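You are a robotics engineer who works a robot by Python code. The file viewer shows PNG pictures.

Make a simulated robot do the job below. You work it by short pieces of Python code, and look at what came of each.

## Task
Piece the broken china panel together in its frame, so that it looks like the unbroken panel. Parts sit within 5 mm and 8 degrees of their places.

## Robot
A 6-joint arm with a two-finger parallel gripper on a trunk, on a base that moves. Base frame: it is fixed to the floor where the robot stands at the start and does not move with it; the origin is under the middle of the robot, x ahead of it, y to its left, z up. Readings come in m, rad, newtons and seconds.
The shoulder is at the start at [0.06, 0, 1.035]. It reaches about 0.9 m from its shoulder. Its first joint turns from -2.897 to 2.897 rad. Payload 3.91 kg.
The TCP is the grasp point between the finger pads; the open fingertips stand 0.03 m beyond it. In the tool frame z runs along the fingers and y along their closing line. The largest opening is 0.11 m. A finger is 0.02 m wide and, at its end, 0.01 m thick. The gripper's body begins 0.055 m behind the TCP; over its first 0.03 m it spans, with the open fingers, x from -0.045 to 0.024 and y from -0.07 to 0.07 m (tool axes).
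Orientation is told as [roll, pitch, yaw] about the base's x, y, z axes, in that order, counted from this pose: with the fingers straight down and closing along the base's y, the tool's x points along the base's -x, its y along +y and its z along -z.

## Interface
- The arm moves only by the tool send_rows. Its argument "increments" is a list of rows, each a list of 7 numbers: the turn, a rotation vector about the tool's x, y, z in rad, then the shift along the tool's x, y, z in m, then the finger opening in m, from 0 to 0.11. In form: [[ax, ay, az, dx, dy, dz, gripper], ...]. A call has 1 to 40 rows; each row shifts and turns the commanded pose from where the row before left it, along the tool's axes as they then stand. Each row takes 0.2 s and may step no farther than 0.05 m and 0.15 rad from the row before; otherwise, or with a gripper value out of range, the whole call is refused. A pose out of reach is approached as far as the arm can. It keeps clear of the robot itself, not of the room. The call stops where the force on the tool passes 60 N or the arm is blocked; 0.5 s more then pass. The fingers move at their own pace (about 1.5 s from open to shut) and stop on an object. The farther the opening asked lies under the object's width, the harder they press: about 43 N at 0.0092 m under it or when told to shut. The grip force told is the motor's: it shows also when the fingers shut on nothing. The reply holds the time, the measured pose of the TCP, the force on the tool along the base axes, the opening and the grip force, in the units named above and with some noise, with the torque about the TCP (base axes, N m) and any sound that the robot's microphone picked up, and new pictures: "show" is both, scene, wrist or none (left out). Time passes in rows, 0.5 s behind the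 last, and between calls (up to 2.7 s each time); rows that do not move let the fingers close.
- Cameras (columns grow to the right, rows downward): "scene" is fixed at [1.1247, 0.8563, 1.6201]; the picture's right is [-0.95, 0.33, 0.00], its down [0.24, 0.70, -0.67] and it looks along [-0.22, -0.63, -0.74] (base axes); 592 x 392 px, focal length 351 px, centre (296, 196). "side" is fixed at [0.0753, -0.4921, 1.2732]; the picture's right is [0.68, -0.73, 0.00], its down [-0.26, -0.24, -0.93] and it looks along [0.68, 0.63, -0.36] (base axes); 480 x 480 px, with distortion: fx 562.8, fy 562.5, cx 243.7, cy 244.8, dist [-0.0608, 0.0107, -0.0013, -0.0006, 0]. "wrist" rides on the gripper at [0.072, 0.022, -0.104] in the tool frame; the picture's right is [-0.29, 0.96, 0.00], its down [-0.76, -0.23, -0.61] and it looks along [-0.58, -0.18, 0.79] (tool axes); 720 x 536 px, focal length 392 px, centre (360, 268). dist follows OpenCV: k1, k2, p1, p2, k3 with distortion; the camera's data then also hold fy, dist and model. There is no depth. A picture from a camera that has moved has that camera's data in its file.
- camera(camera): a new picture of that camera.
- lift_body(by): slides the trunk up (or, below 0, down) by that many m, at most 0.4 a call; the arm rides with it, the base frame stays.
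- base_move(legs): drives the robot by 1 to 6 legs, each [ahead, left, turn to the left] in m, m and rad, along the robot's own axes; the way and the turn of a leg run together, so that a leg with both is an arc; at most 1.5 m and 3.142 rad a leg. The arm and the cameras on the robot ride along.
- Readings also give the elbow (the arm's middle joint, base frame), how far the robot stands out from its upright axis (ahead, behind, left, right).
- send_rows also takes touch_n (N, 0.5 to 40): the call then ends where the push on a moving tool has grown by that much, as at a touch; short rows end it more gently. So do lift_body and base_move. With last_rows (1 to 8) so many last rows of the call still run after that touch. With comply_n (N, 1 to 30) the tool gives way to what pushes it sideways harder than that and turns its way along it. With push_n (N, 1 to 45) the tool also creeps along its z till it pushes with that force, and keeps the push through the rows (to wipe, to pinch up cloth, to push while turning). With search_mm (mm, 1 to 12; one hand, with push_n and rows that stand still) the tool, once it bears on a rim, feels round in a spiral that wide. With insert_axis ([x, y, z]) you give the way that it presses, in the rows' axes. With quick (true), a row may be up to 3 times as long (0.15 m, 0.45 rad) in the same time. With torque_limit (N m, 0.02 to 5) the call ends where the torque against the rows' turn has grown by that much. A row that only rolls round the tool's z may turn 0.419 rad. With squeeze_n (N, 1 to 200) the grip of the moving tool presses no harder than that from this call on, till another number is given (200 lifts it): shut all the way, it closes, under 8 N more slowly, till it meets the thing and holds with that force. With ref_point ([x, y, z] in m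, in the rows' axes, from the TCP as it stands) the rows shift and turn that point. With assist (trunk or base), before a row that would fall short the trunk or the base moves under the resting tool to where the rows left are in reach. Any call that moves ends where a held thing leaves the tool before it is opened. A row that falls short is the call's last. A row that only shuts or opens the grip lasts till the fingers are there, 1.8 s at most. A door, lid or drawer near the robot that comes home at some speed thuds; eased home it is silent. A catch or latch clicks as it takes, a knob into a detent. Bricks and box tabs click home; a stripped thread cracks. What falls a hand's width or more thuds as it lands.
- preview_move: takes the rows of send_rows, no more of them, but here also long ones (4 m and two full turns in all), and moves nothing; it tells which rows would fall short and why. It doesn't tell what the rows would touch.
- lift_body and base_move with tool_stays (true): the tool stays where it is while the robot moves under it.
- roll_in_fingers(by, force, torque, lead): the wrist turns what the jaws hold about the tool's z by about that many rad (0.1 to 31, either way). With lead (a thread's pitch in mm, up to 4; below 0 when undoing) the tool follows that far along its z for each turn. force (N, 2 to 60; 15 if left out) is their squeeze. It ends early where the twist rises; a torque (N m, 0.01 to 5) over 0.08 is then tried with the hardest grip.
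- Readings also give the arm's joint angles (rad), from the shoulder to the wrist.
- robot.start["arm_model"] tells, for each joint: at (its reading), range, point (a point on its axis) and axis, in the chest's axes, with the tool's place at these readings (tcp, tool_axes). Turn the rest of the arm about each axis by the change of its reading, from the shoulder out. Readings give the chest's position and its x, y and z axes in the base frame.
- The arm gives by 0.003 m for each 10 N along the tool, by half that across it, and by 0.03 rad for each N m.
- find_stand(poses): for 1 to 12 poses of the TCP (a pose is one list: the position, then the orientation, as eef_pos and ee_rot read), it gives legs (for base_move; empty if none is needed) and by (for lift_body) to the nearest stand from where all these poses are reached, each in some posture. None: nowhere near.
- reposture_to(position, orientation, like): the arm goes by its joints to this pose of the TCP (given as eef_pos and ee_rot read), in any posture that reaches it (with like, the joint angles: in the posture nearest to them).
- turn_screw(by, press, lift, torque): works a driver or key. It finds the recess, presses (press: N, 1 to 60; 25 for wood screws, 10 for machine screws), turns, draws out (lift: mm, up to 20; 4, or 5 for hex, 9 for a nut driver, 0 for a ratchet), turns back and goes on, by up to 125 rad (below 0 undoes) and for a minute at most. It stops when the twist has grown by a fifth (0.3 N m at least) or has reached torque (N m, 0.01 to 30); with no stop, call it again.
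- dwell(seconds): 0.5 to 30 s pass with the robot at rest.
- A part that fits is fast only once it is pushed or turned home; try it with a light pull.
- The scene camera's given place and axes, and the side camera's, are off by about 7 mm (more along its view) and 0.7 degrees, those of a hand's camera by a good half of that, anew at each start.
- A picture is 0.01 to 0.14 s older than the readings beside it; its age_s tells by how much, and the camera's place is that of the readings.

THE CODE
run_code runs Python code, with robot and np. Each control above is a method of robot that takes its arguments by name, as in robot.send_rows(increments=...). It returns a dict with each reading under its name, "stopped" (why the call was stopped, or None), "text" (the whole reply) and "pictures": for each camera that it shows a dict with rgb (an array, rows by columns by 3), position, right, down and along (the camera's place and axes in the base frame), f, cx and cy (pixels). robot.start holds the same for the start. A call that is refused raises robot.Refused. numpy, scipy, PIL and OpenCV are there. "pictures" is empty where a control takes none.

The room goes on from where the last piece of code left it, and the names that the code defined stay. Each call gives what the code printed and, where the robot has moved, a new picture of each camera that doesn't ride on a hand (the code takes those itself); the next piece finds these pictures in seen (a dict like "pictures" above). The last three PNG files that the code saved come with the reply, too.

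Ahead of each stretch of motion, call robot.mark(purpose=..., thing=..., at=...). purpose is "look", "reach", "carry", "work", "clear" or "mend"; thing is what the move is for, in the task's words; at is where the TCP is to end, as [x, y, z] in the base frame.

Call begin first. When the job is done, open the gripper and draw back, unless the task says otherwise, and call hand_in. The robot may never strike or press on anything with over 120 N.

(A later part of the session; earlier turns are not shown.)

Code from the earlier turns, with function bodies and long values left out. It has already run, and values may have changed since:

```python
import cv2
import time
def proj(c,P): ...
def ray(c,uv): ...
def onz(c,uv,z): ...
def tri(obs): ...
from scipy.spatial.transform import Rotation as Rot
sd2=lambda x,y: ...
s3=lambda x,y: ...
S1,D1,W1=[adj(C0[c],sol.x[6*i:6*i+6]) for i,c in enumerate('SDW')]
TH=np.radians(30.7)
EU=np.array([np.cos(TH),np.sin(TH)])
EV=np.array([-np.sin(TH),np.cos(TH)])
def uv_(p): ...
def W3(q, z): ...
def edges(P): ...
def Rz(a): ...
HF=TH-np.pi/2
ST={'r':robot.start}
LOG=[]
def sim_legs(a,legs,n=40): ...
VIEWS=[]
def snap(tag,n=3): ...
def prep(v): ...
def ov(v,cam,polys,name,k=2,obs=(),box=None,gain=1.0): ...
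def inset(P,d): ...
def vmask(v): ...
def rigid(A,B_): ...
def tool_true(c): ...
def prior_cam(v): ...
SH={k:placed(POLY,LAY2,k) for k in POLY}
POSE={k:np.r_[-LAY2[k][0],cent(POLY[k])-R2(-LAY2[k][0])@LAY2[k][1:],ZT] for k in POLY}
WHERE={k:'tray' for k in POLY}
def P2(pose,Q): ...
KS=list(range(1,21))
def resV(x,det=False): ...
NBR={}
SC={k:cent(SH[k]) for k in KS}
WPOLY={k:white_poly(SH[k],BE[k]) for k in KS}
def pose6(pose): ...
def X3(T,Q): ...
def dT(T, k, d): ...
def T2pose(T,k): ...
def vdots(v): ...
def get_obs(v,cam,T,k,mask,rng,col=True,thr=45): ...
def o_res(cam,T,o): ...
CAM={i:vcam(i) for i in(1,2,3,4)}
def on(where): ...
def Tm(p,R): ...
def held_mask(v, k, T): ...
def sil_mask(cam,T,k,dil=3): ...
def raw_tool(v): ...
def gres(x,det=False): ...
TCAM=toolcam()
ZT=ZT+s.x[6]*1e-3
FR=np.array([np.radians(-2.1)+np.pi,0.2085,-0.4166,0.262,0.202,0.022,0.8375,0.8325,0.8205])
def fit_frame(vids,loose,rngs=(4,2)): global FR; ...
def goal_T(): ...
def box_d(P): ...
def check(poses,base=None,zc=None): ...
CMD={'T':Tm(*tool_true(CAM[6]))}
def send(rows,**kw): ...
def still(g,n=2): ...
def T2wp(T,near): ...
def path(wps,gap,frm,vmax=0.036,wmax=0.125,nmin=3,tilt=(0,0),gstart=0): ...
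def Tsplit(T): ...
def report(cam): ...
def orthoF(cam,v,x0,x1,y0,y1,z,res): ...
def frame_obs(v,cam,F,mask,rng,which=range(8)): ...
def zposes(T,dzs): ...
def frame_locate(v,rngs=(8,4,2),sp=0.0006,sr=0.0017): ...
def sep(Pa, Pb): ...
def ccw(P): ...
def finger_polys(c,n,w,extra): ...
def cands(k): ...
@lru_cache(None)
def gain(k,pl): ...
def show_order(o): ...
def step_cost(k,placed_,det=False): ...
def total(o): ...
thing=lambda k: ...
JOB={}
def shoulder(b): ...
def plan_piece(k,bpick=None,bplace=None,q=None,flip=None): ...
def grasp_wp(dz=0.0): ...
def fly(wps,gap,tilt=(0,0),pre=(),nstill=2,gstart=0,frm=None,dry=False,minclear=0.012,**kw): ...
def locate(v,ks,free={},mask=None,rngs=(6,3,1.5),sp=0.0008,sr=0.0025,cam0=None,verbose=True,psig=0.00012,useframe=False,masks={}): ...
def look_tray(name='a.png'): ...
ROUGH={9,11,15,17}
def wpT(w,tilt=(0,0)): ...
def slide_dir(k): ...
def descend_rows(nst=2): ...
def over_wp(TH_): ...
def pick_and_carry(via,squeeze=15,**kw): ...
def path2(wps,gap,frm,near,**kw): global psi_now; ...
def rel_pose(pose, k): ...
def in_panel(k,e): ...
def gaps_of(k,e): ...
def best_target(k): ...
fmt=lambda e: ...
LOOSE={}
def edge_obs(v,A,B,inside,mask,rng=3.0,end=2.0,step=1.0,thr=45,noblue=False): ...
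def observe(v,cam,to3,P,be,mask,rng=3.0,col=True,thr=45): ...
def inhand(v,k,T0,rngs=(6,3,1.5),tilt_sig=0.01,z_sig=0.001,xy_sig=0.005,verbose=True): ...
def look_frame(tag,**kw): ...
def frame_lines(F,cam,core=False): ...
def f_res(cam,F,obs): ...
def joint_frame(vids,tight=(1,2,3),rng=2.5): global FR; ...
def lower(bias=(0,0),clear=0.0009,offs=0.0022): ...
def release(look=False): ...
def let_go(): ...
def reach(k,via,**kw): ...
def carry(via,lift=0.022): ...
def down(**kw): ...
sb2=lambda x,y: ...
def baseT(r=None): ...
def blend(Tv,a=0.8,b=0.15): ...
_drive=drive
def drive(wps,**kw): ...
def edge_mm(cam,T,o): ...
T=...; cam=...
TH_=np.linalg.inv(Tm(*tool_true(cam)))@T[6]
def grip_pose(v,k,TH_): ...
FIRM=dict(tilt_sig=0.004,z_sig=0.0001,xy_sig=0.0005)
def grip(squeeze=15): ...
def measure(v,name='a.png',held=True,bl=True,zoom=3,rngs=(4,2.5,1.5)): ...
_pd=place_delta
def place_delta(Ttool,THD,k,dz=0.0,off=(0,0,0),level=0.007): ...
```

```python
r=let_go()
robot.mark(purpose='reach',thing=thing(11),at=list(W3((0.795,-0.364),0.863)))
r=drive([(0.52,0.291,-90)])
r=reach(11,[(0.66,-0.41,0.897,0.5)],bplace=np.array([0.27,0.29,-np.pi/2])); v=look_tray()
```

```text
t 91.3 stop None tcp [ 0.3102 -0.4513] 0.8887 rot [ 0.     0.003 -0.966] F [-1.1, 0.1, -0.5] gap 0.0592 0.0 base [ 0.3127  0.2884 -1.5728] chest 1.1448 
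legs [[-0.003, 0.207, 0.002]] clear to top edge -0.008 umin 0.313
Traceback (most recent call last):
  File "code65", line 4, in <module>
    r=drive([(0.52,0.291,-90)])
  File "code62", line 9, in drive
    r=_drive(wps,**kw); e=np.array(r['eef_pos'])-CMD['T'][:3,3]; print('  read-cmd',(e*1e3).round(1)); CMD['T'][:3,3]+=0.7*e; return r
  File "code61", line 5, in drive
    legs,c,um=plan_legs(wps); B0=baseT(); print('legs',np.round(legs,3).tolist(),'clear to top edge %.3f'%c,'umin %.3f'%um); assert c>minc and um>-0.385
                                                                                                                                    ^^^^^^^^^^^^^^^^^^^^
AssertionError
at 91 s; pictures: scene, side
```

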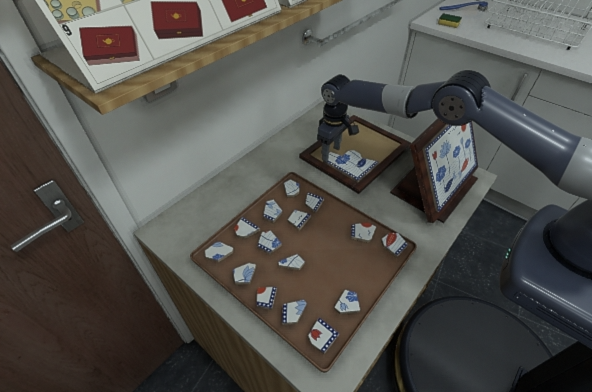

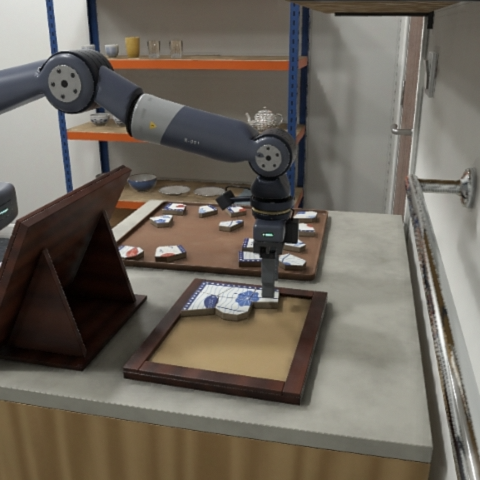

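```python
def ctr_clear(p):
    du=np.maximum(0,np.maximum(-p[:,0],p[:,0]-0.892)); d1=np.hypot(du,np.maximum(0,p[:,1]+0.019)); d2=np.hypot(np.maximum(0,np.maximum(-p[:,0],p[:,0]-0.025)),np.maximum(0,p[:,1]+0.005))
    return np.minimum(d1,d2)-0.296
_drive.__defaults__=(0.006,)
r=drive([(0.53,0.294,-90)])
r=reach(11,[(0.67,-0.41,0.897,0.5)],bplace=np.array([0.27,0.29,-np.pi/2])); v=look_tray()
```

```text
legs [[-0.006, 0.217, 0.002]] clear to top edge 0.011 umin 0.313
  easel clearance hand 0.140 arm 0.044
t 93.2 stop None tcp [ 0.5298 -0.4462] 0.8891 rot [ 0.     0.003 -0.961] F [-0.3, 0.0, 0.7] gap 0.0592 0.1 base [ 0.5266  0.2954 -1.5738] chest 1.1459 
  read-cmd [5.6 1.  0.7]
11 e0-v3 w 51.5 DROP pick [ 0.795 -0.364] reach 0.657 place [ 0.265 -0.449] reach 0.679 
  opts [[362.0, 0.0, 29.0, -209.0, -94.0, 118.0], [268.0, 180.0, -151.0, -29.0, 86.0, -62.0]]
  check: ik err 0.0000 hand 0.245 arm 0.168 elbow 0.32 q7 1.50
t 96.2 stop None tcp [ 0.796  -0.3638] 0.8796 rot [-0.004 -0.004 -2.1  ] F [-0.7, -0.2, 0.6] gap 0.0643 0.2 base [ 0.5266  0.2954 -1.5738] chest 1.1459 
view 27 pre11 dcam [ 1.1  2.  -0.2 -2.1 -0.9 -1.8] 9:(5,5,0.3,[2.08, 2.1, -0.05]) 10:(2,0,0.7,) 11:(5,0,0.6,[1.88, 0.41, -0.83]) 15:(4,0,0.4,[2.07, -0.5, -0.12]) frame [] []
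  tool uv [ 0.7973 -0.3629] z 0.8792 psi -151.20 tilt [-2.8  3.5]
  seen-cmd mm [ 2.22  0.72 -0.13] mrad [-2.7  3.5  5. ]
at 96 s; pictures: scene, side, a.png
```

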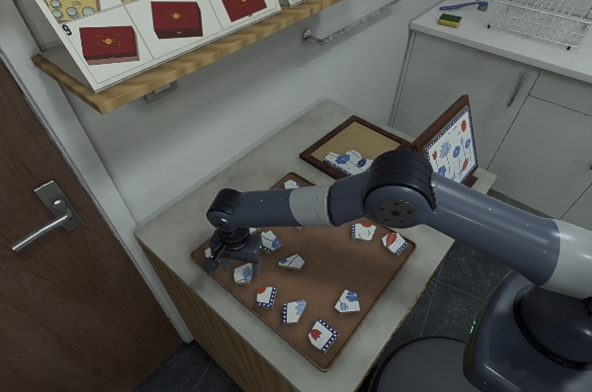

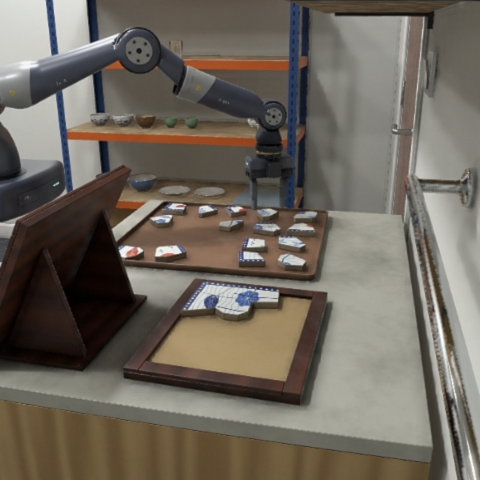

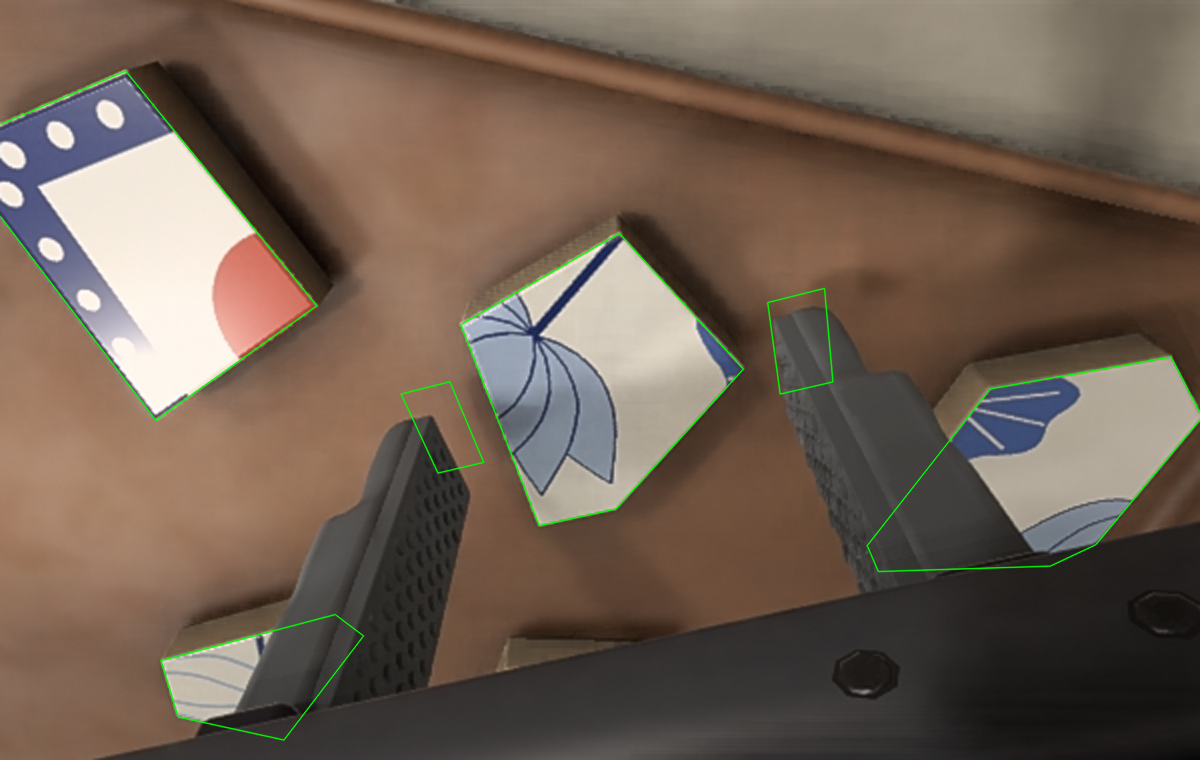

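```python
def base_xyh(r=None):
    r=r or ST['r']; A=np.array(r['chest axes']); return np.array([r['chest position'][0],r['chest position'][1],np.arctan2(A[0,1],A[0,0])])
for L in LOG[-12:]: print(L['robot x, y, heading'],base_xyh(L).round(4),L['chest axes'][0])
```

```text
[0.3678, 0.7368, -1.034] [ 0.3689  0.7366 -1.037 ] [0.5088, -0.8609, -0.0012]
[0.3678, 0.7368, -1.034] [ 0.3691  0.7353 -1.037 ] [0.5088, -0.8609, -0.0015]
[0.3679, 0.7368, -1.034] [ 0.3691  0.7355 -1.0369] [0.5089, -0.8608, -0.0014]
[0.3678, 0.7368, -1.034] [ 0.3691  0.7353 -1.037 ] [0.5088, -0.8609, -0.0015]
[0.3651, 0.7066, -1.037] [ 0.3623  0.7066 -1.0388] [0.5073, -0.8618, -0.0016]
[0.3651, 0.7066, -1.037] [ 0.3629  0.7082 -1.0388] [0.5073, -0.8618, -0.0009]
[0.3651, 0.7066, -1.037] [ 0.3629  0.7081 -1.0388] [0.5073, -0.8618, -0.0009]
[0.3651, 0.7066, -1.037] [ 0.3636  0.7066 -1.0388] [0.5073, -0.8618, -0.0015]
[0.3651, 0.7066, -1.037] [ 0.3636  0.7066 -1.0388] [0.5073, -0.8618, -0.0015]
[0.3651, 0.7066, -1.037] [ 0.3636  0.7066 -1.0388] [0.5073, -0.8618, -0.0015]
[0.5455, 0.8219, -1.038] [ 0.5472  0.8213 -1.0363] [0.5094, -0.8605, -0.0015]
[0.5455, 0.8219, -1.038] [ 0.5477  0.8218 -1.0364] [0.5093, -0.8606, -0.0013]
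at 96 s; pictures: none, as the robot has not moved
```

```python
def base_xyh(r=None):
    r=r or ST['r']; A=np.array(r['chest axes']); c=np.array(r['chest position']); c=c-A[2]*c[2]; return np.array([c[0],c[1],np.arctan2(A[0,1],A[0,0])])
def base_uv(r=None):
    b=base_xyh(r); return np.r_[uv_(b[:2]),b[2]-TH]
def baseT(r=None):
    b=base_xyh(r); return Tm(np.array([b[0],b[1],0]),Rz(b[2]))
_check=check
def check(poses,base=None,zc=None): return _check(poses,[*ST['r']['chest position'][:2],base_xyh()[2]] if base is None else base,zc)
print(base_uv())
def lift(h_=0.032):
    k=JOB['k']; robot.mark(purpose='carry',thing=thing(k),at=list(W3(P2(FR,JOB['q']['c']),0.872))); return send([[0,0,0,0,0,-h_*f,0.0] for f in(0.15,0.35,0.35,0.15)])
grip(); r=lift(); r=drive([(0.275,0.2905,-90)]); r=carry([(0.40,-0.425,0.897,0.55)],lift=0); v=look_frame('over')
```

```text
[ 0.52719493  0.29565231 -1.57224679]
t 98.9 stop None tcp [ 0.7963 -0.3657] 0.8628 rot [ 4.000e-03 -2.000e-03 -2.135e+00] F [-0.8, -0.7, -0.1] gap 0.0512 12.7 base [ 0.5272  0.2957 -1.5722] chest 1.1459 
view 28 grip11 dcam [ 1.4  2.2 -0.   0.5  3.2  0.2] 9:(4,5,0.3,) 10:(2,0,0.3,) 11:(5,0,1.0,[0.91, 2.24, 0.03]) 15:(4,0,0.4,) frame [] []
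  tool uv [ 0.7978 -0.3638] z 0.8631 psi -153.04 tilt [-2.8  0.7]
  in hand: centre [-0.84 -4.77 25.71] normal [-2.8  0.9] moved on closing [0.19 0.21] 0.05 edges [(0, '', [-0.03, 0.06]), (1, '', [-0.06, -0.04]), (2, '', [0.05, 0.01]), (3, '', [0.04, -0.07]), (4, '', [0.08, -0.07])]
  seen-cmd mm [ 1.04  0.55 -0.29] mrad [-2.8  0.7  0.6]
  depth 4.29
t 100.0 stop None tcp [ 0.796  -0.3634] 0.8957 rot [ 4.000e-03 -2.000e-03 -2.135e+00] F [-0.5, -0.5, 0.1] gap 0.0512 12.1 base [ 0.5271  0.2957 -1.5722] chest 1.1459 
legs [[0.005, -0.252, 0.001]] clear to top edge 0.013 umin 0.275
  easel clearance hand 0.175 arm 0.120
t 101.9 stop None tcp [ 0.5486 -0.3683] 0.8953 rot [ 4.000e-03 -2.000e-03 -2.133e+00] F [0.5, 0.2, -0.4] gap 0.0512 12.5 base [ 0.2781  0.2901 -1.5705] chest 1.1448 
  read-cmd [-1.3  0.   0.1]
  check: ik err 0.0000 hand 0.121 arm 0.045 elbow 0.32 q7 1.46
t 106.5 stop None tcp [ 0.261  -0.4522] 0.8857 rot [ 0.002 -0.003  0.036] F [-0.4, -0.6, -0.2] gap 0.0512 12.8 base [ 0.2773  0.2905 -1.5705] chest 1.1453 
  in-hand shift 0.61 px edges 6 res 0.6 
view 29 over11 dcam [-0.2  0.5 -0.6 -1.1 -4.1  1. ] 3:(4,0,0.6,[0.06, 0.01, 0.19]) 6:(2,0,0.1,[0.34, 0.58, 0.11]) 7:(4,2,0.5,) 12:(6,0,1.7,) 13:(3,3,0.5,) frame [(3, 234), (5, 169)] [3.7 1.6 2.4 3. ]
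  tool uv [ 0.2612 -0.4512] z 0.8849 psi -28.57 tilt [ 0.9 -7.3]
  seen-cmd mm [-1.19 -0.99 -1.3 ] mrad [ 0.4 -5.9  1.7]
  piece dx 2.65 dy 3.00 mm 0.10 deg height 15.20 tilt [-4.5  0.1] tip over tops 10.91 gaps {6: 4.24, 12: 4.75}
at 106 s; pictures: scene, side, b.png, a.png
```

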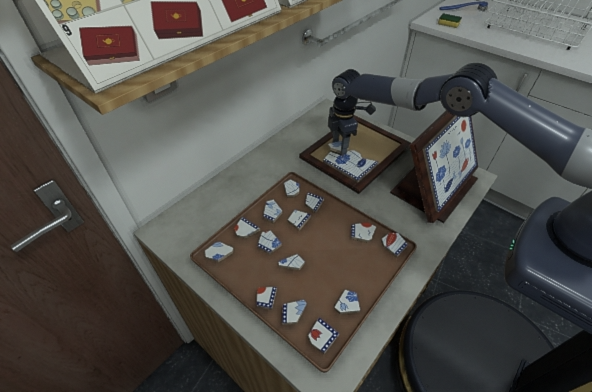

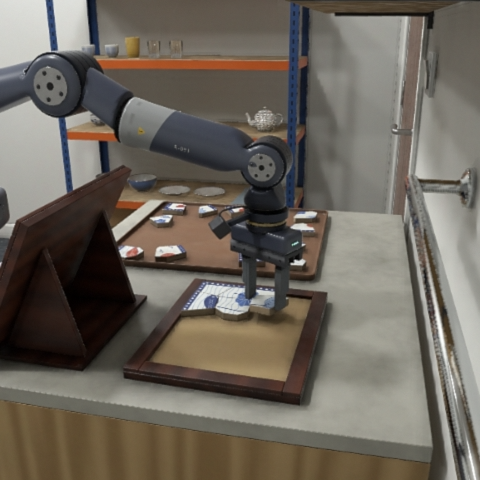

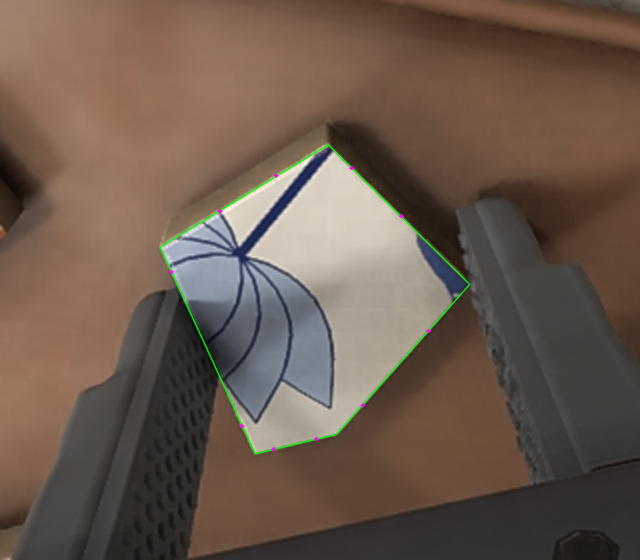

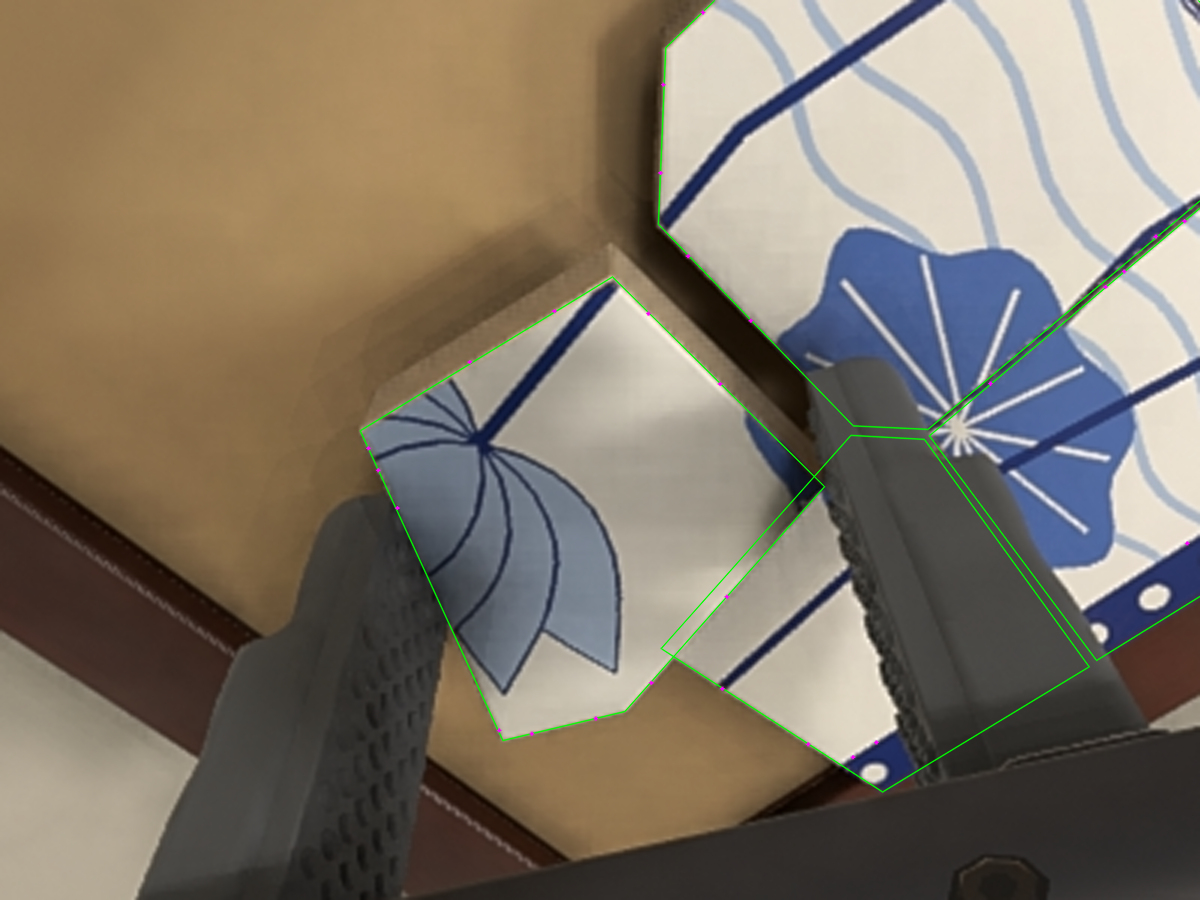

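```python
for i,pl in{14:[13],17:[13,3],18:[13,3]}.items(): VIEWS[i]['placed']=pl
_jf=joint_frame
t=time.time(); joint_frame([0,1,2,3,8,9,11,13,14,17,18,25,26,29]); print(time.time()-t)
measure(VIEWS[29],bl=False,name=None)
```

```text
frame 178.08 [ 207.93 -417.45  262.52  201.88   23.85  837.31  832.27  819.69] sd [0.87 0.23 0.24 0.45 0.37 0.17 0.25 0.18 0.36] cost 352.3
0 [0, 1, 2, 3] [-0.2 -0.3 -0.9 -0.2 -2.  -2.   0.6  0.8] [ 0.3 -0.2  0.2 -0.3 -0.5 -0.2]
1 [0, 1, 4, 5] [-2.  -1.9  0.8  1.  -1.1 -1.2 -0.5 -0.6] [-0.  -0.   0.  -0.1  0.1 -0.1]
2 [2, 3, 4, 5, 6, 7] [-2.  -2.  -1.2 -1.1  0.2  0.2 -2.3 -2.5 -0.4 -0.4 -0.8 -0.9] [-0.  -0.   0.  -0.1  0.1 -0. ]
3 [4, 5, 6] [ 0.5  0.5 -4.  -4.8 -0.4 -0.5] [-0.1 -0.1  0.  -0.1  0.1 -0.1]
8 [0, 5, 6, 7] [-3.4 -3.3  0.8  0.1 -0.2 -0.   0.2 -0.2] [ 0.1 -0.2  0.2 -0.2  0.   0. ]
9 [0, 5, 6, 7] [-2.9 -2.9  0.6  0.2 -0.3 -0.2 -0.   0.1] [ 0.4  0.6  0.2  0.1 -0.1  0.1]
11 [5, 6, 7] [-1.9 -2.2  0.1  0.1 -3.6 -2.5] [ 1.7  0.8  0.1  0.1 -0.5  0.6]
13 [3, 4, 6, 7] [-0.4  0.  -1.2 -1.3 -1.4 -1.4  0.6  0.7] [-0.7 -0.8 -0.3 -0.6  0.3 -0.1]
14 [3, 7] [-0.3 -0.3  2.   1.6] [-1.  -0.3  0.1 -0.   0.4 -0.2]
17 [5] [ 0.1 -0. ] [ 0.7  0.2  0.4 -0.  -0.3 -0.1]
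18 [5] [1.  0.6] [ 0.4  0.  -0.6  0.  -0.4 -0. ]
25 [2, 3, 4, 5] [-2.4 -2.4 -0.7 -0.7 -1.3 -0.9  0.6  0.2] [ 0.5  0.5 -0.1  0.2 -0.2 -0.1]
26 [4, 5] [-1.2 -0.5  0.3  0.3] [0.2 0.5 0.  0.1 0.1 0.5]
29 [2, 3, 4, 5] [-1.9 -1.8  0.9  0.1 -1.5 -1.9  1.9  1.9] [-0.1  0.1 -0.1 -0.  -0.3  0. ]
{3: 'dx 0.08 dy -0.70 mm 0.42 deg', 6: 'dx -0.37 dy -0.44 mm -0.20 deg', 7: 'dx -0.07 dy -0.21 mm 0.31 deg', 12: 'dx -0.57 dy -0.60 mm 0.29 deg', 13: 'dx 0.33 dy 0.06 mm 0.16 deg'}
45.07898712158203
  in-hand shift 0.61 px edges 6 res 0.6 
view 29 over11 dcam [-0.5  0.2 -0.4 -0.3 -3.9  0.1] 3:(4,0,0.7,[0.01, -0.05, 0.15]) 6:(2,0,0.1,[0.16, 0.09, -0.03]) 7:(4,2,0.6,) 12:(6,0,1.6,) 13:(3,3,0.6,) frame [(3, 254), (5, 170)] [2.3 0.3 0.9 1.2]
  tool uv [ 0.2608 -0.4513] z 0.8851 psi -28.62 tilt [ 1.7 -7. ]
  piece dx 2.54 dy 3.02 mm 0.14 deg height 15.11 tilt [-4.3 -0.7] tip over tops 10.82 gaps {6: 4.76, 12: 4.77}
at 106 s; pictures: none, as the robot has not moved
```

```python
r=down()
```

```text
target dx -0.12 dy -0.16 mm -0.36 deg depth 4.29 slide [1.4 1.7] True
t 108.6 stop None tcp [ 0.264 -0.448] 0.876 rot [ 0.001 -0.002  0.027] F [-0.1, 0.1, -0.9] gap 0.0512 12.2 base [ 0.2773  0.2905 -1.5705] chest 1.1453 
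  in-hand shift 0.43 px edges 6 res 0.4 
view 30 down11 dcam [-0.4  0.  -0.4  0.3 -4.9 -0.1] 3:(4,0,0.6,) 6:(2,0,0.1,[0.27, 0.08, -0.01]) 7:(4,2,0.6,) 12:(5,0,1.4,) 13:(3,3,0.7,) frame [(3, 231), (5, 150)] [ 1.1 -0.8  0.5  1. ]
  tool uv [ 0.2634 -0.4482] z 0.8756 psi -29.17 tilt [ 1.4 -6.7]
  seen-cmd mm [-0.74 -0.16  0.31] mrad [ 0.9 -4.4 -0.2]
  piece dx 0.06 dy -0.24 mm -0.40 deg height 5.60 tilt [-3.9 -0.4] tip over tops 1.31 gaps {6: 1.67, 12: 1.49}
at 109 s; pictures: scene, side, a.png
```

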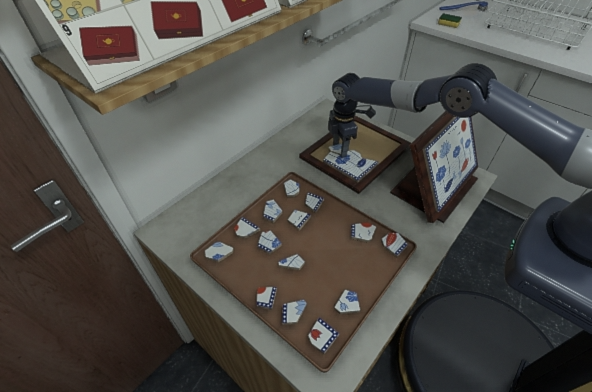

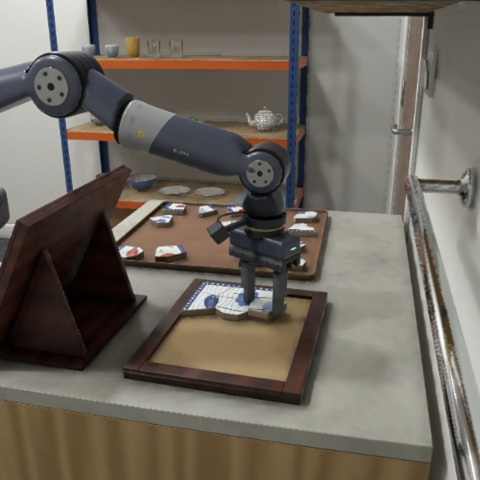

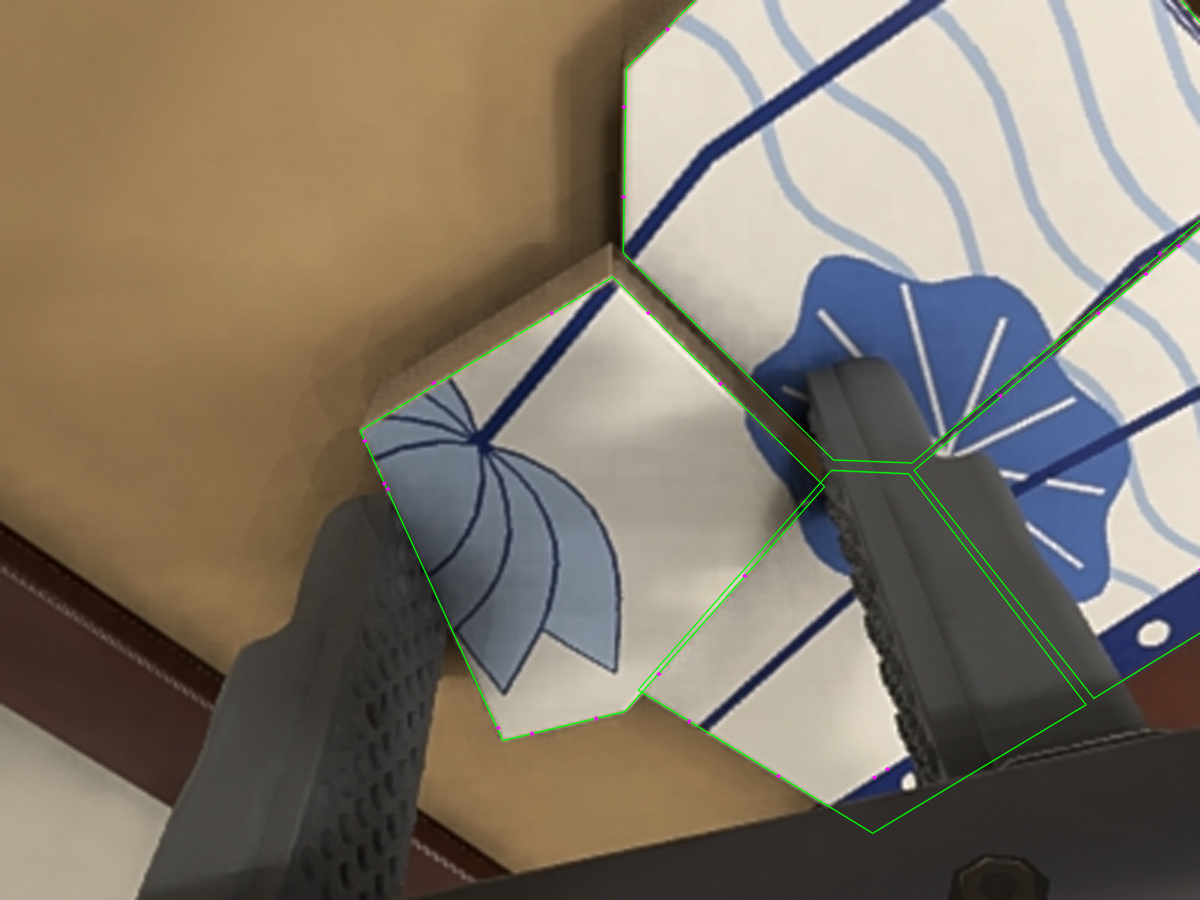

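```python
def after(name='a.png'):
    k=JOB['k']; LOOSE[k]=0.002; v=look_frame('after',held=False,name=name)
    print('  ',{j:fmt(rel_pose(POSE[j],j)) for j in [k]+[j for j in NBR[k] if j>0 and WHERE[j]=='frame']},'gaps',{j:round(float(g)*1e3,2) for j,g in gaps_of(k,rel_pose(POSE[k],k)).items()}); return v
r=let_go(); print(r['text'].split('\n')[-1]); v=after()
```

```text
t 110.3 stop None tcp [ 0.2631 -0.4473] 0.8956 rot [-0.001 -0.008  0.027] F [0.3, 0.2, 0.1] gap 0.0574 0.1 base [ 0.2773  0.2905 -1.5705] chest 1.1453 
chest axes: [[0.5108, -0.8597, -0.0015], [0.8597, 0.5108, -0.0004], [0.0011, -0.0011, 1.0]]
view 31 after11 dcam [-0.1 -0.1 -0.5 -0.2 -4.  -0.1] 3:(4,0,0.5,) 6:(3,0,0.9,[0.11, -0.0, 0.21]) 7:(4,1,0.5,) 11:(5,0,0.8,[0.55, 0.69, 0.64]) 12:(7,0,2.0,) 13:(4,4,0.7,) frame [(3, 260), (5, 170)] [ 0.3 -1.   1.   0.9]
  tool uv [ 0.2629 -0.4485] z 0.8950 psi -29.17 tilt [ -0.9 -11.9]
  seen-cmd mm [-0.64 -0.35  0.41] mrad [-1.6 -9.  -0.2]
   {11: 'dx -0.76 dy -0.58 mm 0.82 deg', 6: 'dx -0.37 dy -0.44 mm -0.20 deg', 12: 'dx -0.58 dy -0.63 mm 0.24 deg'} gaps {6: 0.51, 12: 1.19}
at 110 s; pictures: scene, side, a.png
```

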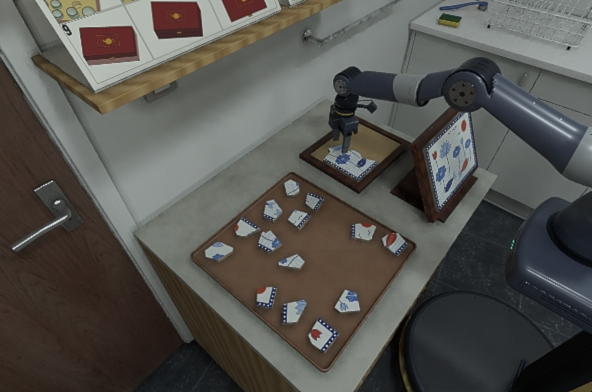

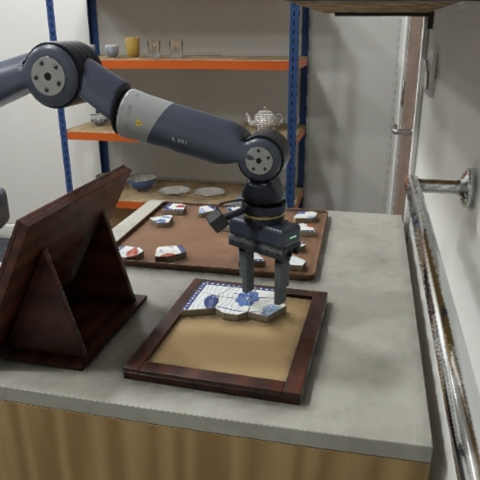

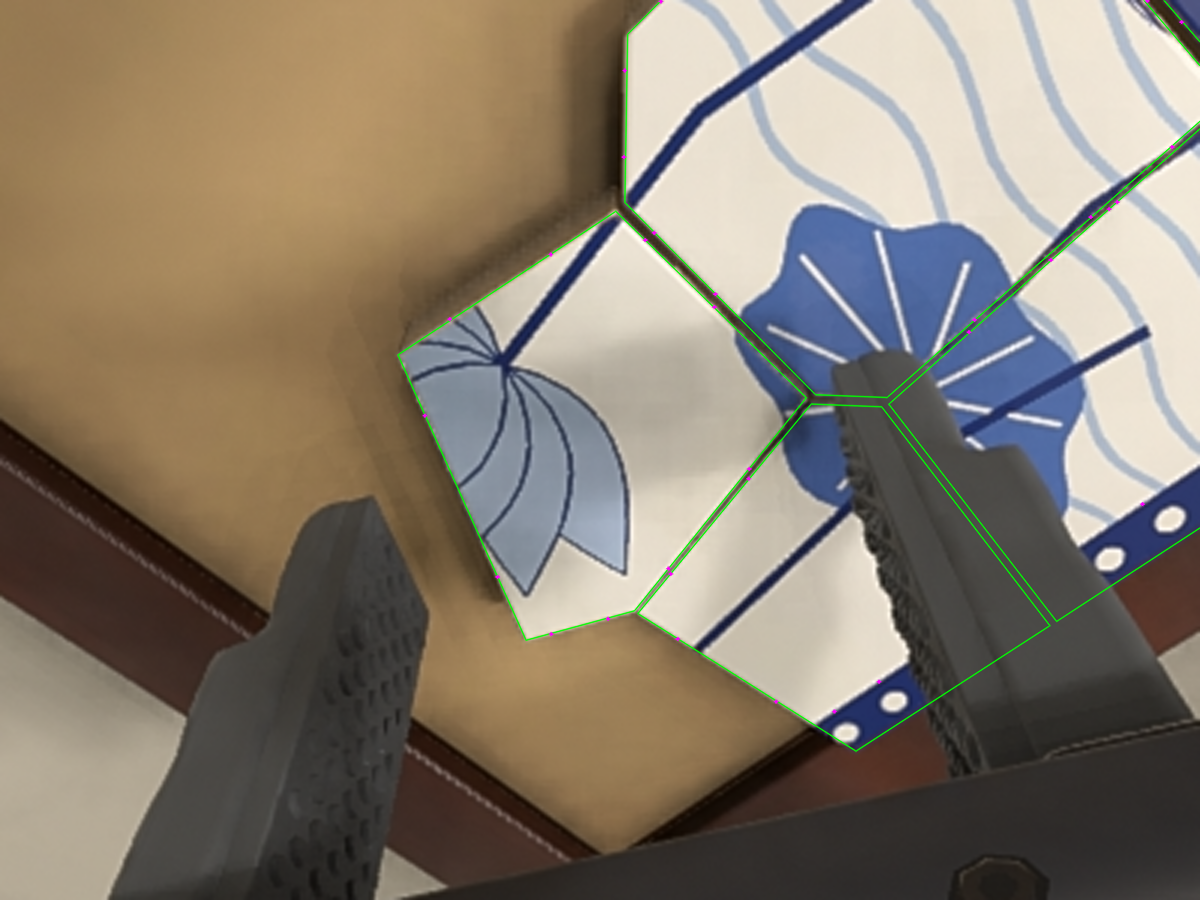

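```python
for t_ in[(0.95,-0.38),(1.1,-0.35),(1.25,-0.3)]:
    f=robot.find_stand(poses=[[*W3(t_,0.9),0,0,HF]]); print(t_,f['text'].replace('\n',' '), None if not f['legs'] else sim_legs(base_uv(),f['legs'])[-1].round(3))
sh_=[tri([(S1,s3(305,318)),(D1,sd2(945,0))])]
print('rail end',tri([(S1,s3(962,124)),(D1,sd2(822,362))]),'flange',tri([(S1,s3(918,110)),(D1,sd2(938,375))]))
for n_,P in[('rail',tri([(S1,s3(962,124)),(D1,sd2(822,362))])[0]),('flange',tri([(S1,s3(918,110)),(D1,sd2(938,375))])[0]),('shelf',tri([(S1,s3(305,340)),(D1,sd2(650,27))])[0])]: print(n_,uv_(P).round(3),P[2].round(3))
```

```text
(0.95, -0.38) legs: [[0.15, 0.9, 0.0]] by: 0.0 [ 1.177  0.141 -1.57 ]
(1.1, -0.35) legs: [[0.075, 0.9, 0.0]] by: 0.0 [ 1.177  0.216 -1.57 ]
(1.25, -0.3) legs: [[0.0, 0.825, 0.0]] by: 0.0 [ 1.102  0.291 -1.57 ]
rail end (array([ 0.67965682, -0.19645109,  1.10709257]), [array([0.43, 0.64]), array([ 1.52, -1.39])]) flange (array([ 0.71008047, -0.25441624,  1.10321335]), [array([0.24, 0.43]), array([ 0.94, -0.97])])
rail [ 0.122 -0.649] 1.107
flange [ 0.119 -0.714] 1.103
shelf [ 0.893 -0.477] 1.312
at 110 s; pictures: scene, side
```

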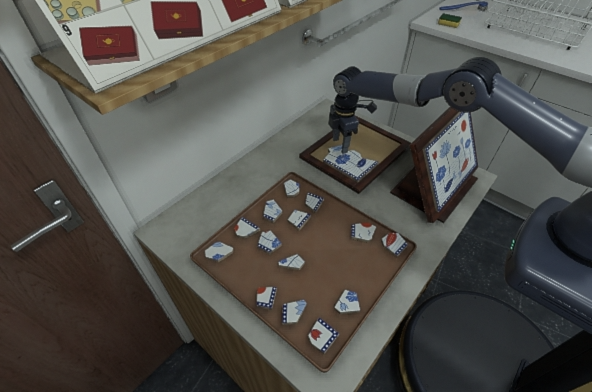

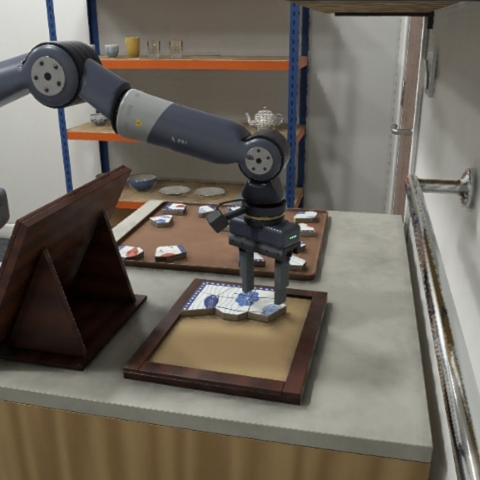

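```python
robot.mark(purpose='reach',thing=thing(15),at=list(W3((0.79,-0.451),0.863)))
r=drive([(0.765,0.2905,-89)])
r=reach(15,[],bplace=np.array([0.22,0.29,-np.pi/2])); v=look_tray()
```

```text
legs [[0.004, 0.488, 0.017]] clear to top edge 0.012 umin 0.277
  easel clearance hand 0.159 arm 0.055
t 113.2 stop None tcp [ 0.7643 -0.4474] 0.8953 rot [-0.001 -0.007  0.046] F [0.6, -0.1, 0.0] gap 0.0574 0.0 base [ 0.7646  0.2919 -1.5528] chest 1.1461 
  read-cmd [1.  0.2 0.4]
15 w2-6(9) w 51.2 free pick [ 0.791 -0.452] reach 0.685 place [ 0.203 -0.445] reach 0.675 
  opts [[348.0, 0.0, -251.0, -172.0, 163.0, 81.0], [177.0, 180.0, -71.0, 8.0, -17.0, -99.0]]
  check: ik err 0.0000 hand 0.379 arm 0.385 elbow 0.26 q7 1.04
t 115.5 stop None tcp [ 0.7915 -0.4527] 0.88 rot [ 0.002 -0.003 -0.702] F [-0.4, -0.8, 0.5] gap 0.0642 0.1 base [ 0.7644  0.292  -1.5529] chest 1.1461 
view 32 pre15 dcam [ 0.6  0.8 -0.4 -0.2 -1.1  0.2] 14:(3,0,0.7,) 15:(7,0,0.6,[-0.17, 0.06, -0.07]) 17:(7,5,1.0,[1.17, -0.89, 0.05]) frame [] []
  tool uv [ 0.7915 -0.452 ] z 0.8792 psi -70.94 tilt [ 0.  -3.9]
  seen-cmd mm [0.14 0.11 0.49] mrad [ 0.  -3.9 -0.3]
at 116 s; pictures: scene, side, a.png
```

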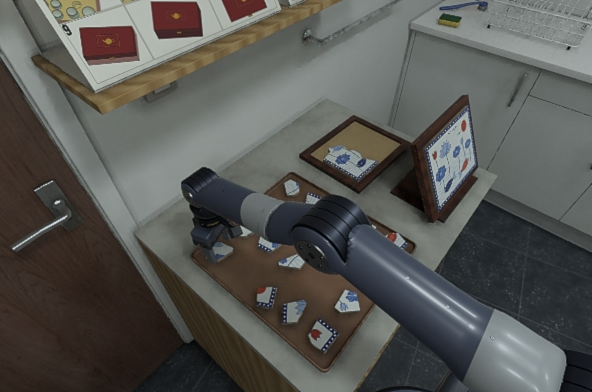

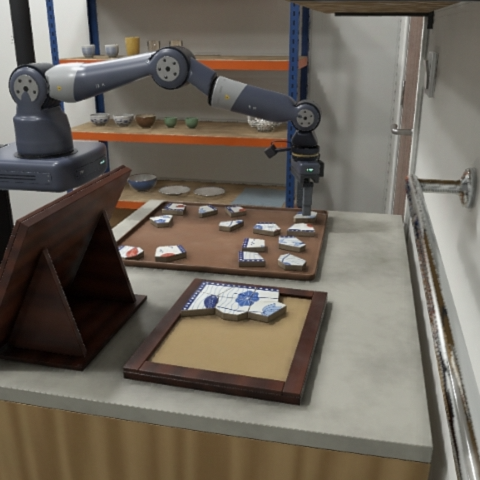

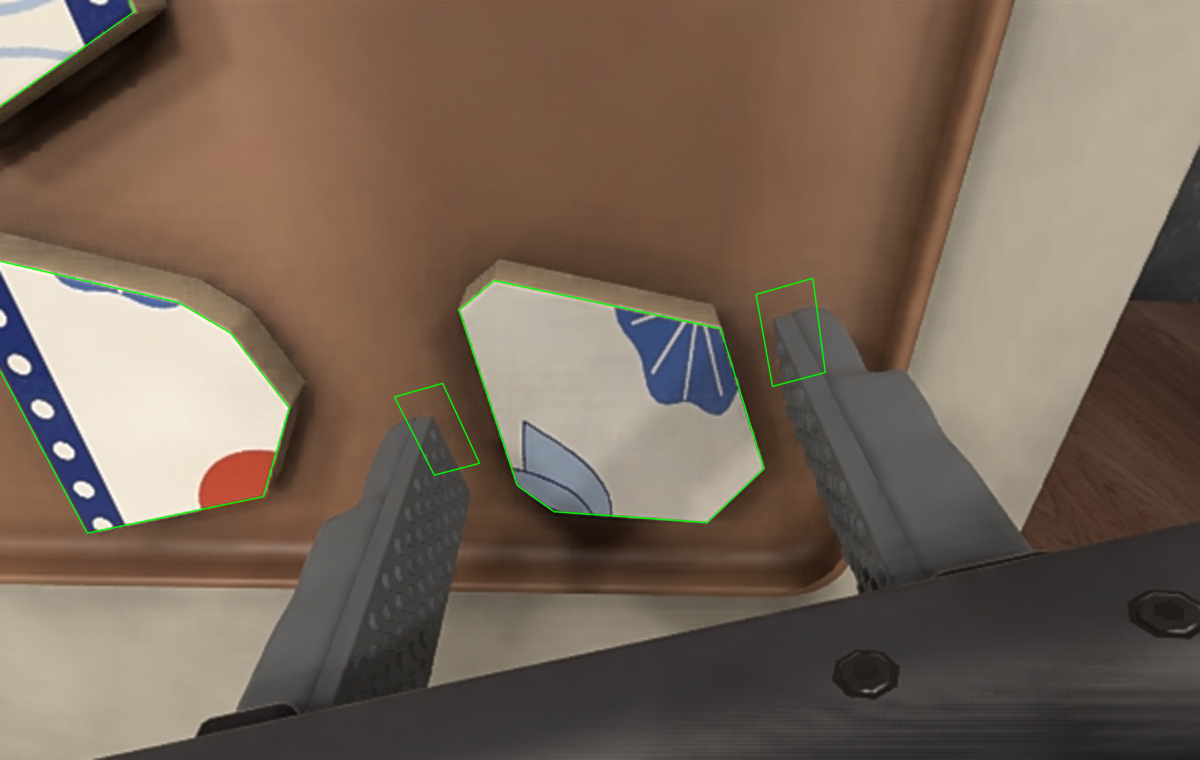

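```python
grip(); r=lift(); r=drive([(0.235,0.2905,-90.5)]); r=carry([],lift=0); v=look_frame('over')
```

```text
t 118.3 stop None tcp [ 0.7914 -0.4517] 0.8633 rot [ 0.003 -0.005 -0.7  ] F [0.3, -0.4, 0.3] gap 0.0508 12.6 base [ 0.7645  0.2921 -1.5529] chest 1.1461 
view 33 grip15 dcam [ 0.3  0.8 -0.3  0.   0.6  0.3] 14:(2,0,0.2,) 15:(7,0,0.7,[0.07, 1.01, -0.09]) 17:(7,5,0.7,) frame [] []
  tool uv [ 0.7919 -0.4518] z 0.8620 psi -70.83 tilt [-0.2 -5.1]
  in hand: centre [-7.79 -0.37 24.64] normal [-4.1  3.1] moved on closing [0.81 0.33] -0.12 edges [(0, '', [0.23, -0.08]), (1, '', [0.07, -0.01]), (2, '', [-0.0, -0.09]), (3, '', [-0.05, -0.06]), (4, '', [0.04, 0.02]), (5, '', [0.04, -0.02]), (6, '', [-0.04, -0.18])]
  seen-cmd mm [ 0.73  0.19 -0.69] mrad [-0.2 -5.1  3.8]
  depth 5.36
t 119.5 stop None tcp [ 0.7906 -0.4514] 0.895 rot [ 0.003 -0.005 -0.7  ] F [0.2, 0.6, -0.6] gap 0.0508 12.5 base [ 0.7645  0.2921 -1.5529] chest 1.1461 
legs [[-0.001, -0.53, -0.027]] clear to top edge 0.012 umin 0.235
  easel clearance hand 0.140 arm 0.049
t 122.6 stop None tcp [ 0.2437 -0.4542] 0.8939 rot [ 0.004 -0.004 -0.725] F [0.4, -0.8, -0.6] gap 0.0508 12.6 base [ 0.2379  0.2889 -1.5768] chest 1.1449 
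  read-cmd [-3.8 -0.6 -0.3]
  check: ik err 0.0000 hand 0.140 arm 0.048 elbow 0.30 q7 1.77
t 126.1 stop None tcp [ 0.1991 -0.4452] 0.8869 rot [ 0.001 -0.004  0.681] F [-0.9, 0.4, -0.8] gap 0.0508 12.9 base [ 0.238   0.2889 -1.5768] chest 1.1449 
  in-hand shift 1.13 px edges 4 res 0.7 SLIP?
view 34 over15 dcam [ 0.3 -1.  -0.6 -0.8 -0.2 -0.8] 3:(2,0,0.4,) 11:(2,0,0.3,) 12:(1,0,0.3,) frame [(3, 256)] [-0.2 -0.4]
  tool uv [ 0.1991 -0.4462] z 0.8858 psi 8.29 tilt [ 3.  -3.6]
  seen-cmd mm [-1.35 -0.91  0.41] mrad [ 0.5 -3.   3.3]
  piece dx 3.70 dy 1.65 mm 0.19 deg height 16.91 tilt [-2.5  2. ] tip over tops 11.52 gaps {11: 5.02, 12: 5.89}
at 126 s; pictures: scene, side, b.png, a.png
```

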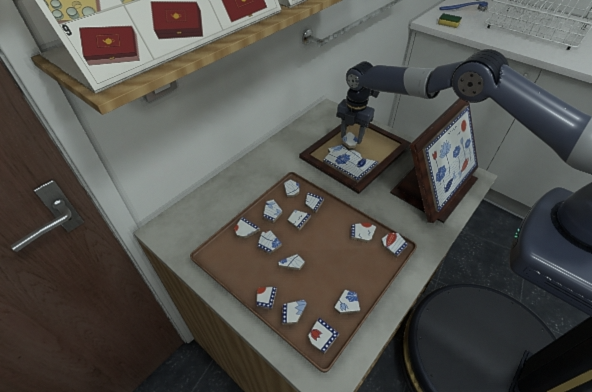

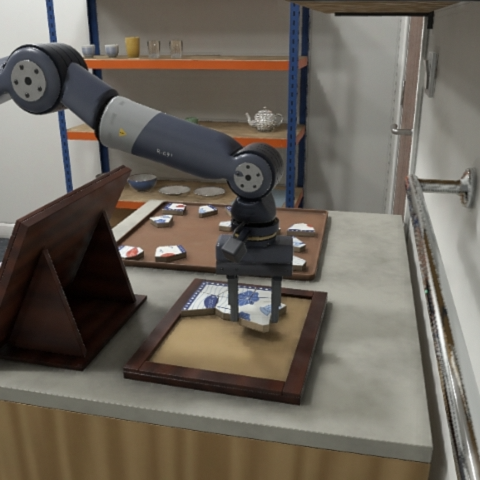

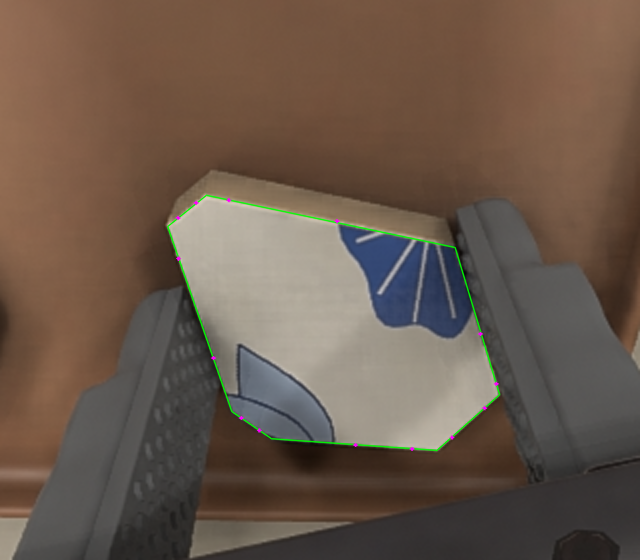

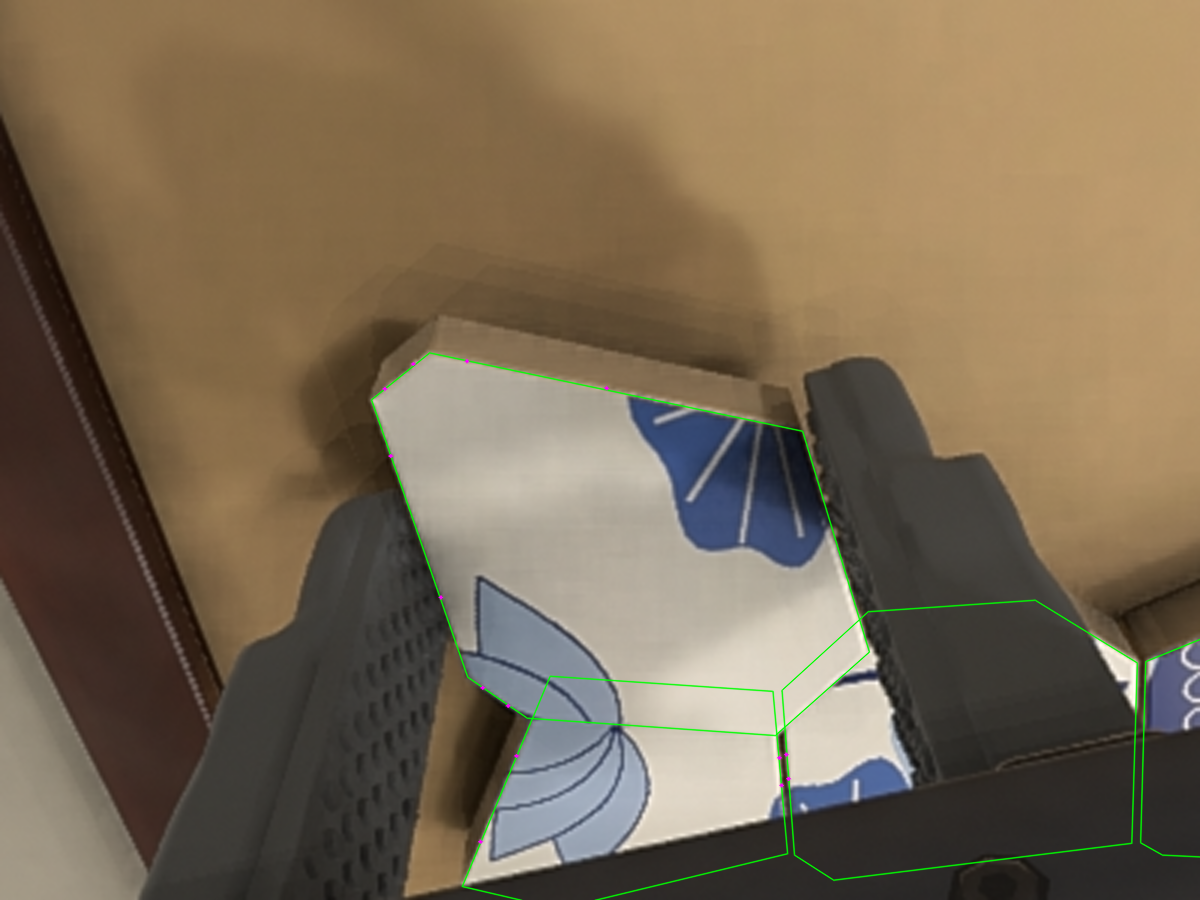

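```python
def slip(v):
    k=JOB['k']; g=[x for x in VIEWS if x['tag']=='grip%d'%k][-1]; m=np.zeros((536,720),np.uint8); cv2.fillPoly(m,[np.int32(proj(TCAM,X3(JOB['TH'],inset(SH[k],0.0015))))],1); m[held_mask(v,k,JOB['TH'])]=0
    hp=lambda x:(lambda L:L-cv2.GaussianBlur(L,(0,0),2.0))(np.log(prep(x)['Y']+10)); a,b=hp(g),hp(v); Wm=np.eye(2,3,dtype=np.float32)
    cc,Wm=cv2.findTransformECC(a,b,Wm,cv2.MOTION_EUCLIDEAN,(3,60,1e-6),m,3); q=proj(TCAM,X3(JOB['TH'],SH[k])); d=q@Wm[:,:2].T+Wm[:,2]-q
    print('  slip px %.2f (match %.2f)'%(np.abs(d).max(),cc)); return np.abs(d).max()
assert slip(v)<0.8
r=down()
```

```text
slip px 0.04 (match 0.98)
target dx -0.22 dy -0.14 mm -0.22 deg depth 5.36 slide [2.1 0.6] True
t 129.2 stop stopped in row 12: the force on the tool changed by as much as was asked; the commanded pose now lies on the row's line, as far along as the tool got tcp [ 0.205  -0.4442] 0.8697 rot [ 0.001 -0.004  0.673] F [0.1, 0.6, 0.7] gap 0.0508 12.3 base [ 0.238   0.2888 -1.5766] chest 1.1449 
  in-hand shift 0.38 px edges 7 res 0.5 
view 35 down15 dcam [-0.8 -1.3 -0.5 -0.8  1.4 -1.1] 3:(2,0,0.3,) 11:(2,0,0.3,) 12:(1,0,1.1,) frame [(3, 322)] [-0.3  0.1]
  tool uv [ 0.2031 -0.4447] z 0.8689 psi 7.78 tilt [ 2.9 -1.5]
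  seen-cmd mm [-0.13 -0.33  1.97] mrad [ 0.3 -0.4  1.2]
  piece dx -0.25 dy 0.01 mm -0.32 deg height -0.04 tilt [-0.2  2.1] tip over tops -5.42 gaps {11: 1.26, 12: 1.88}
at 129 s; pictures: scene, side, a.png
```

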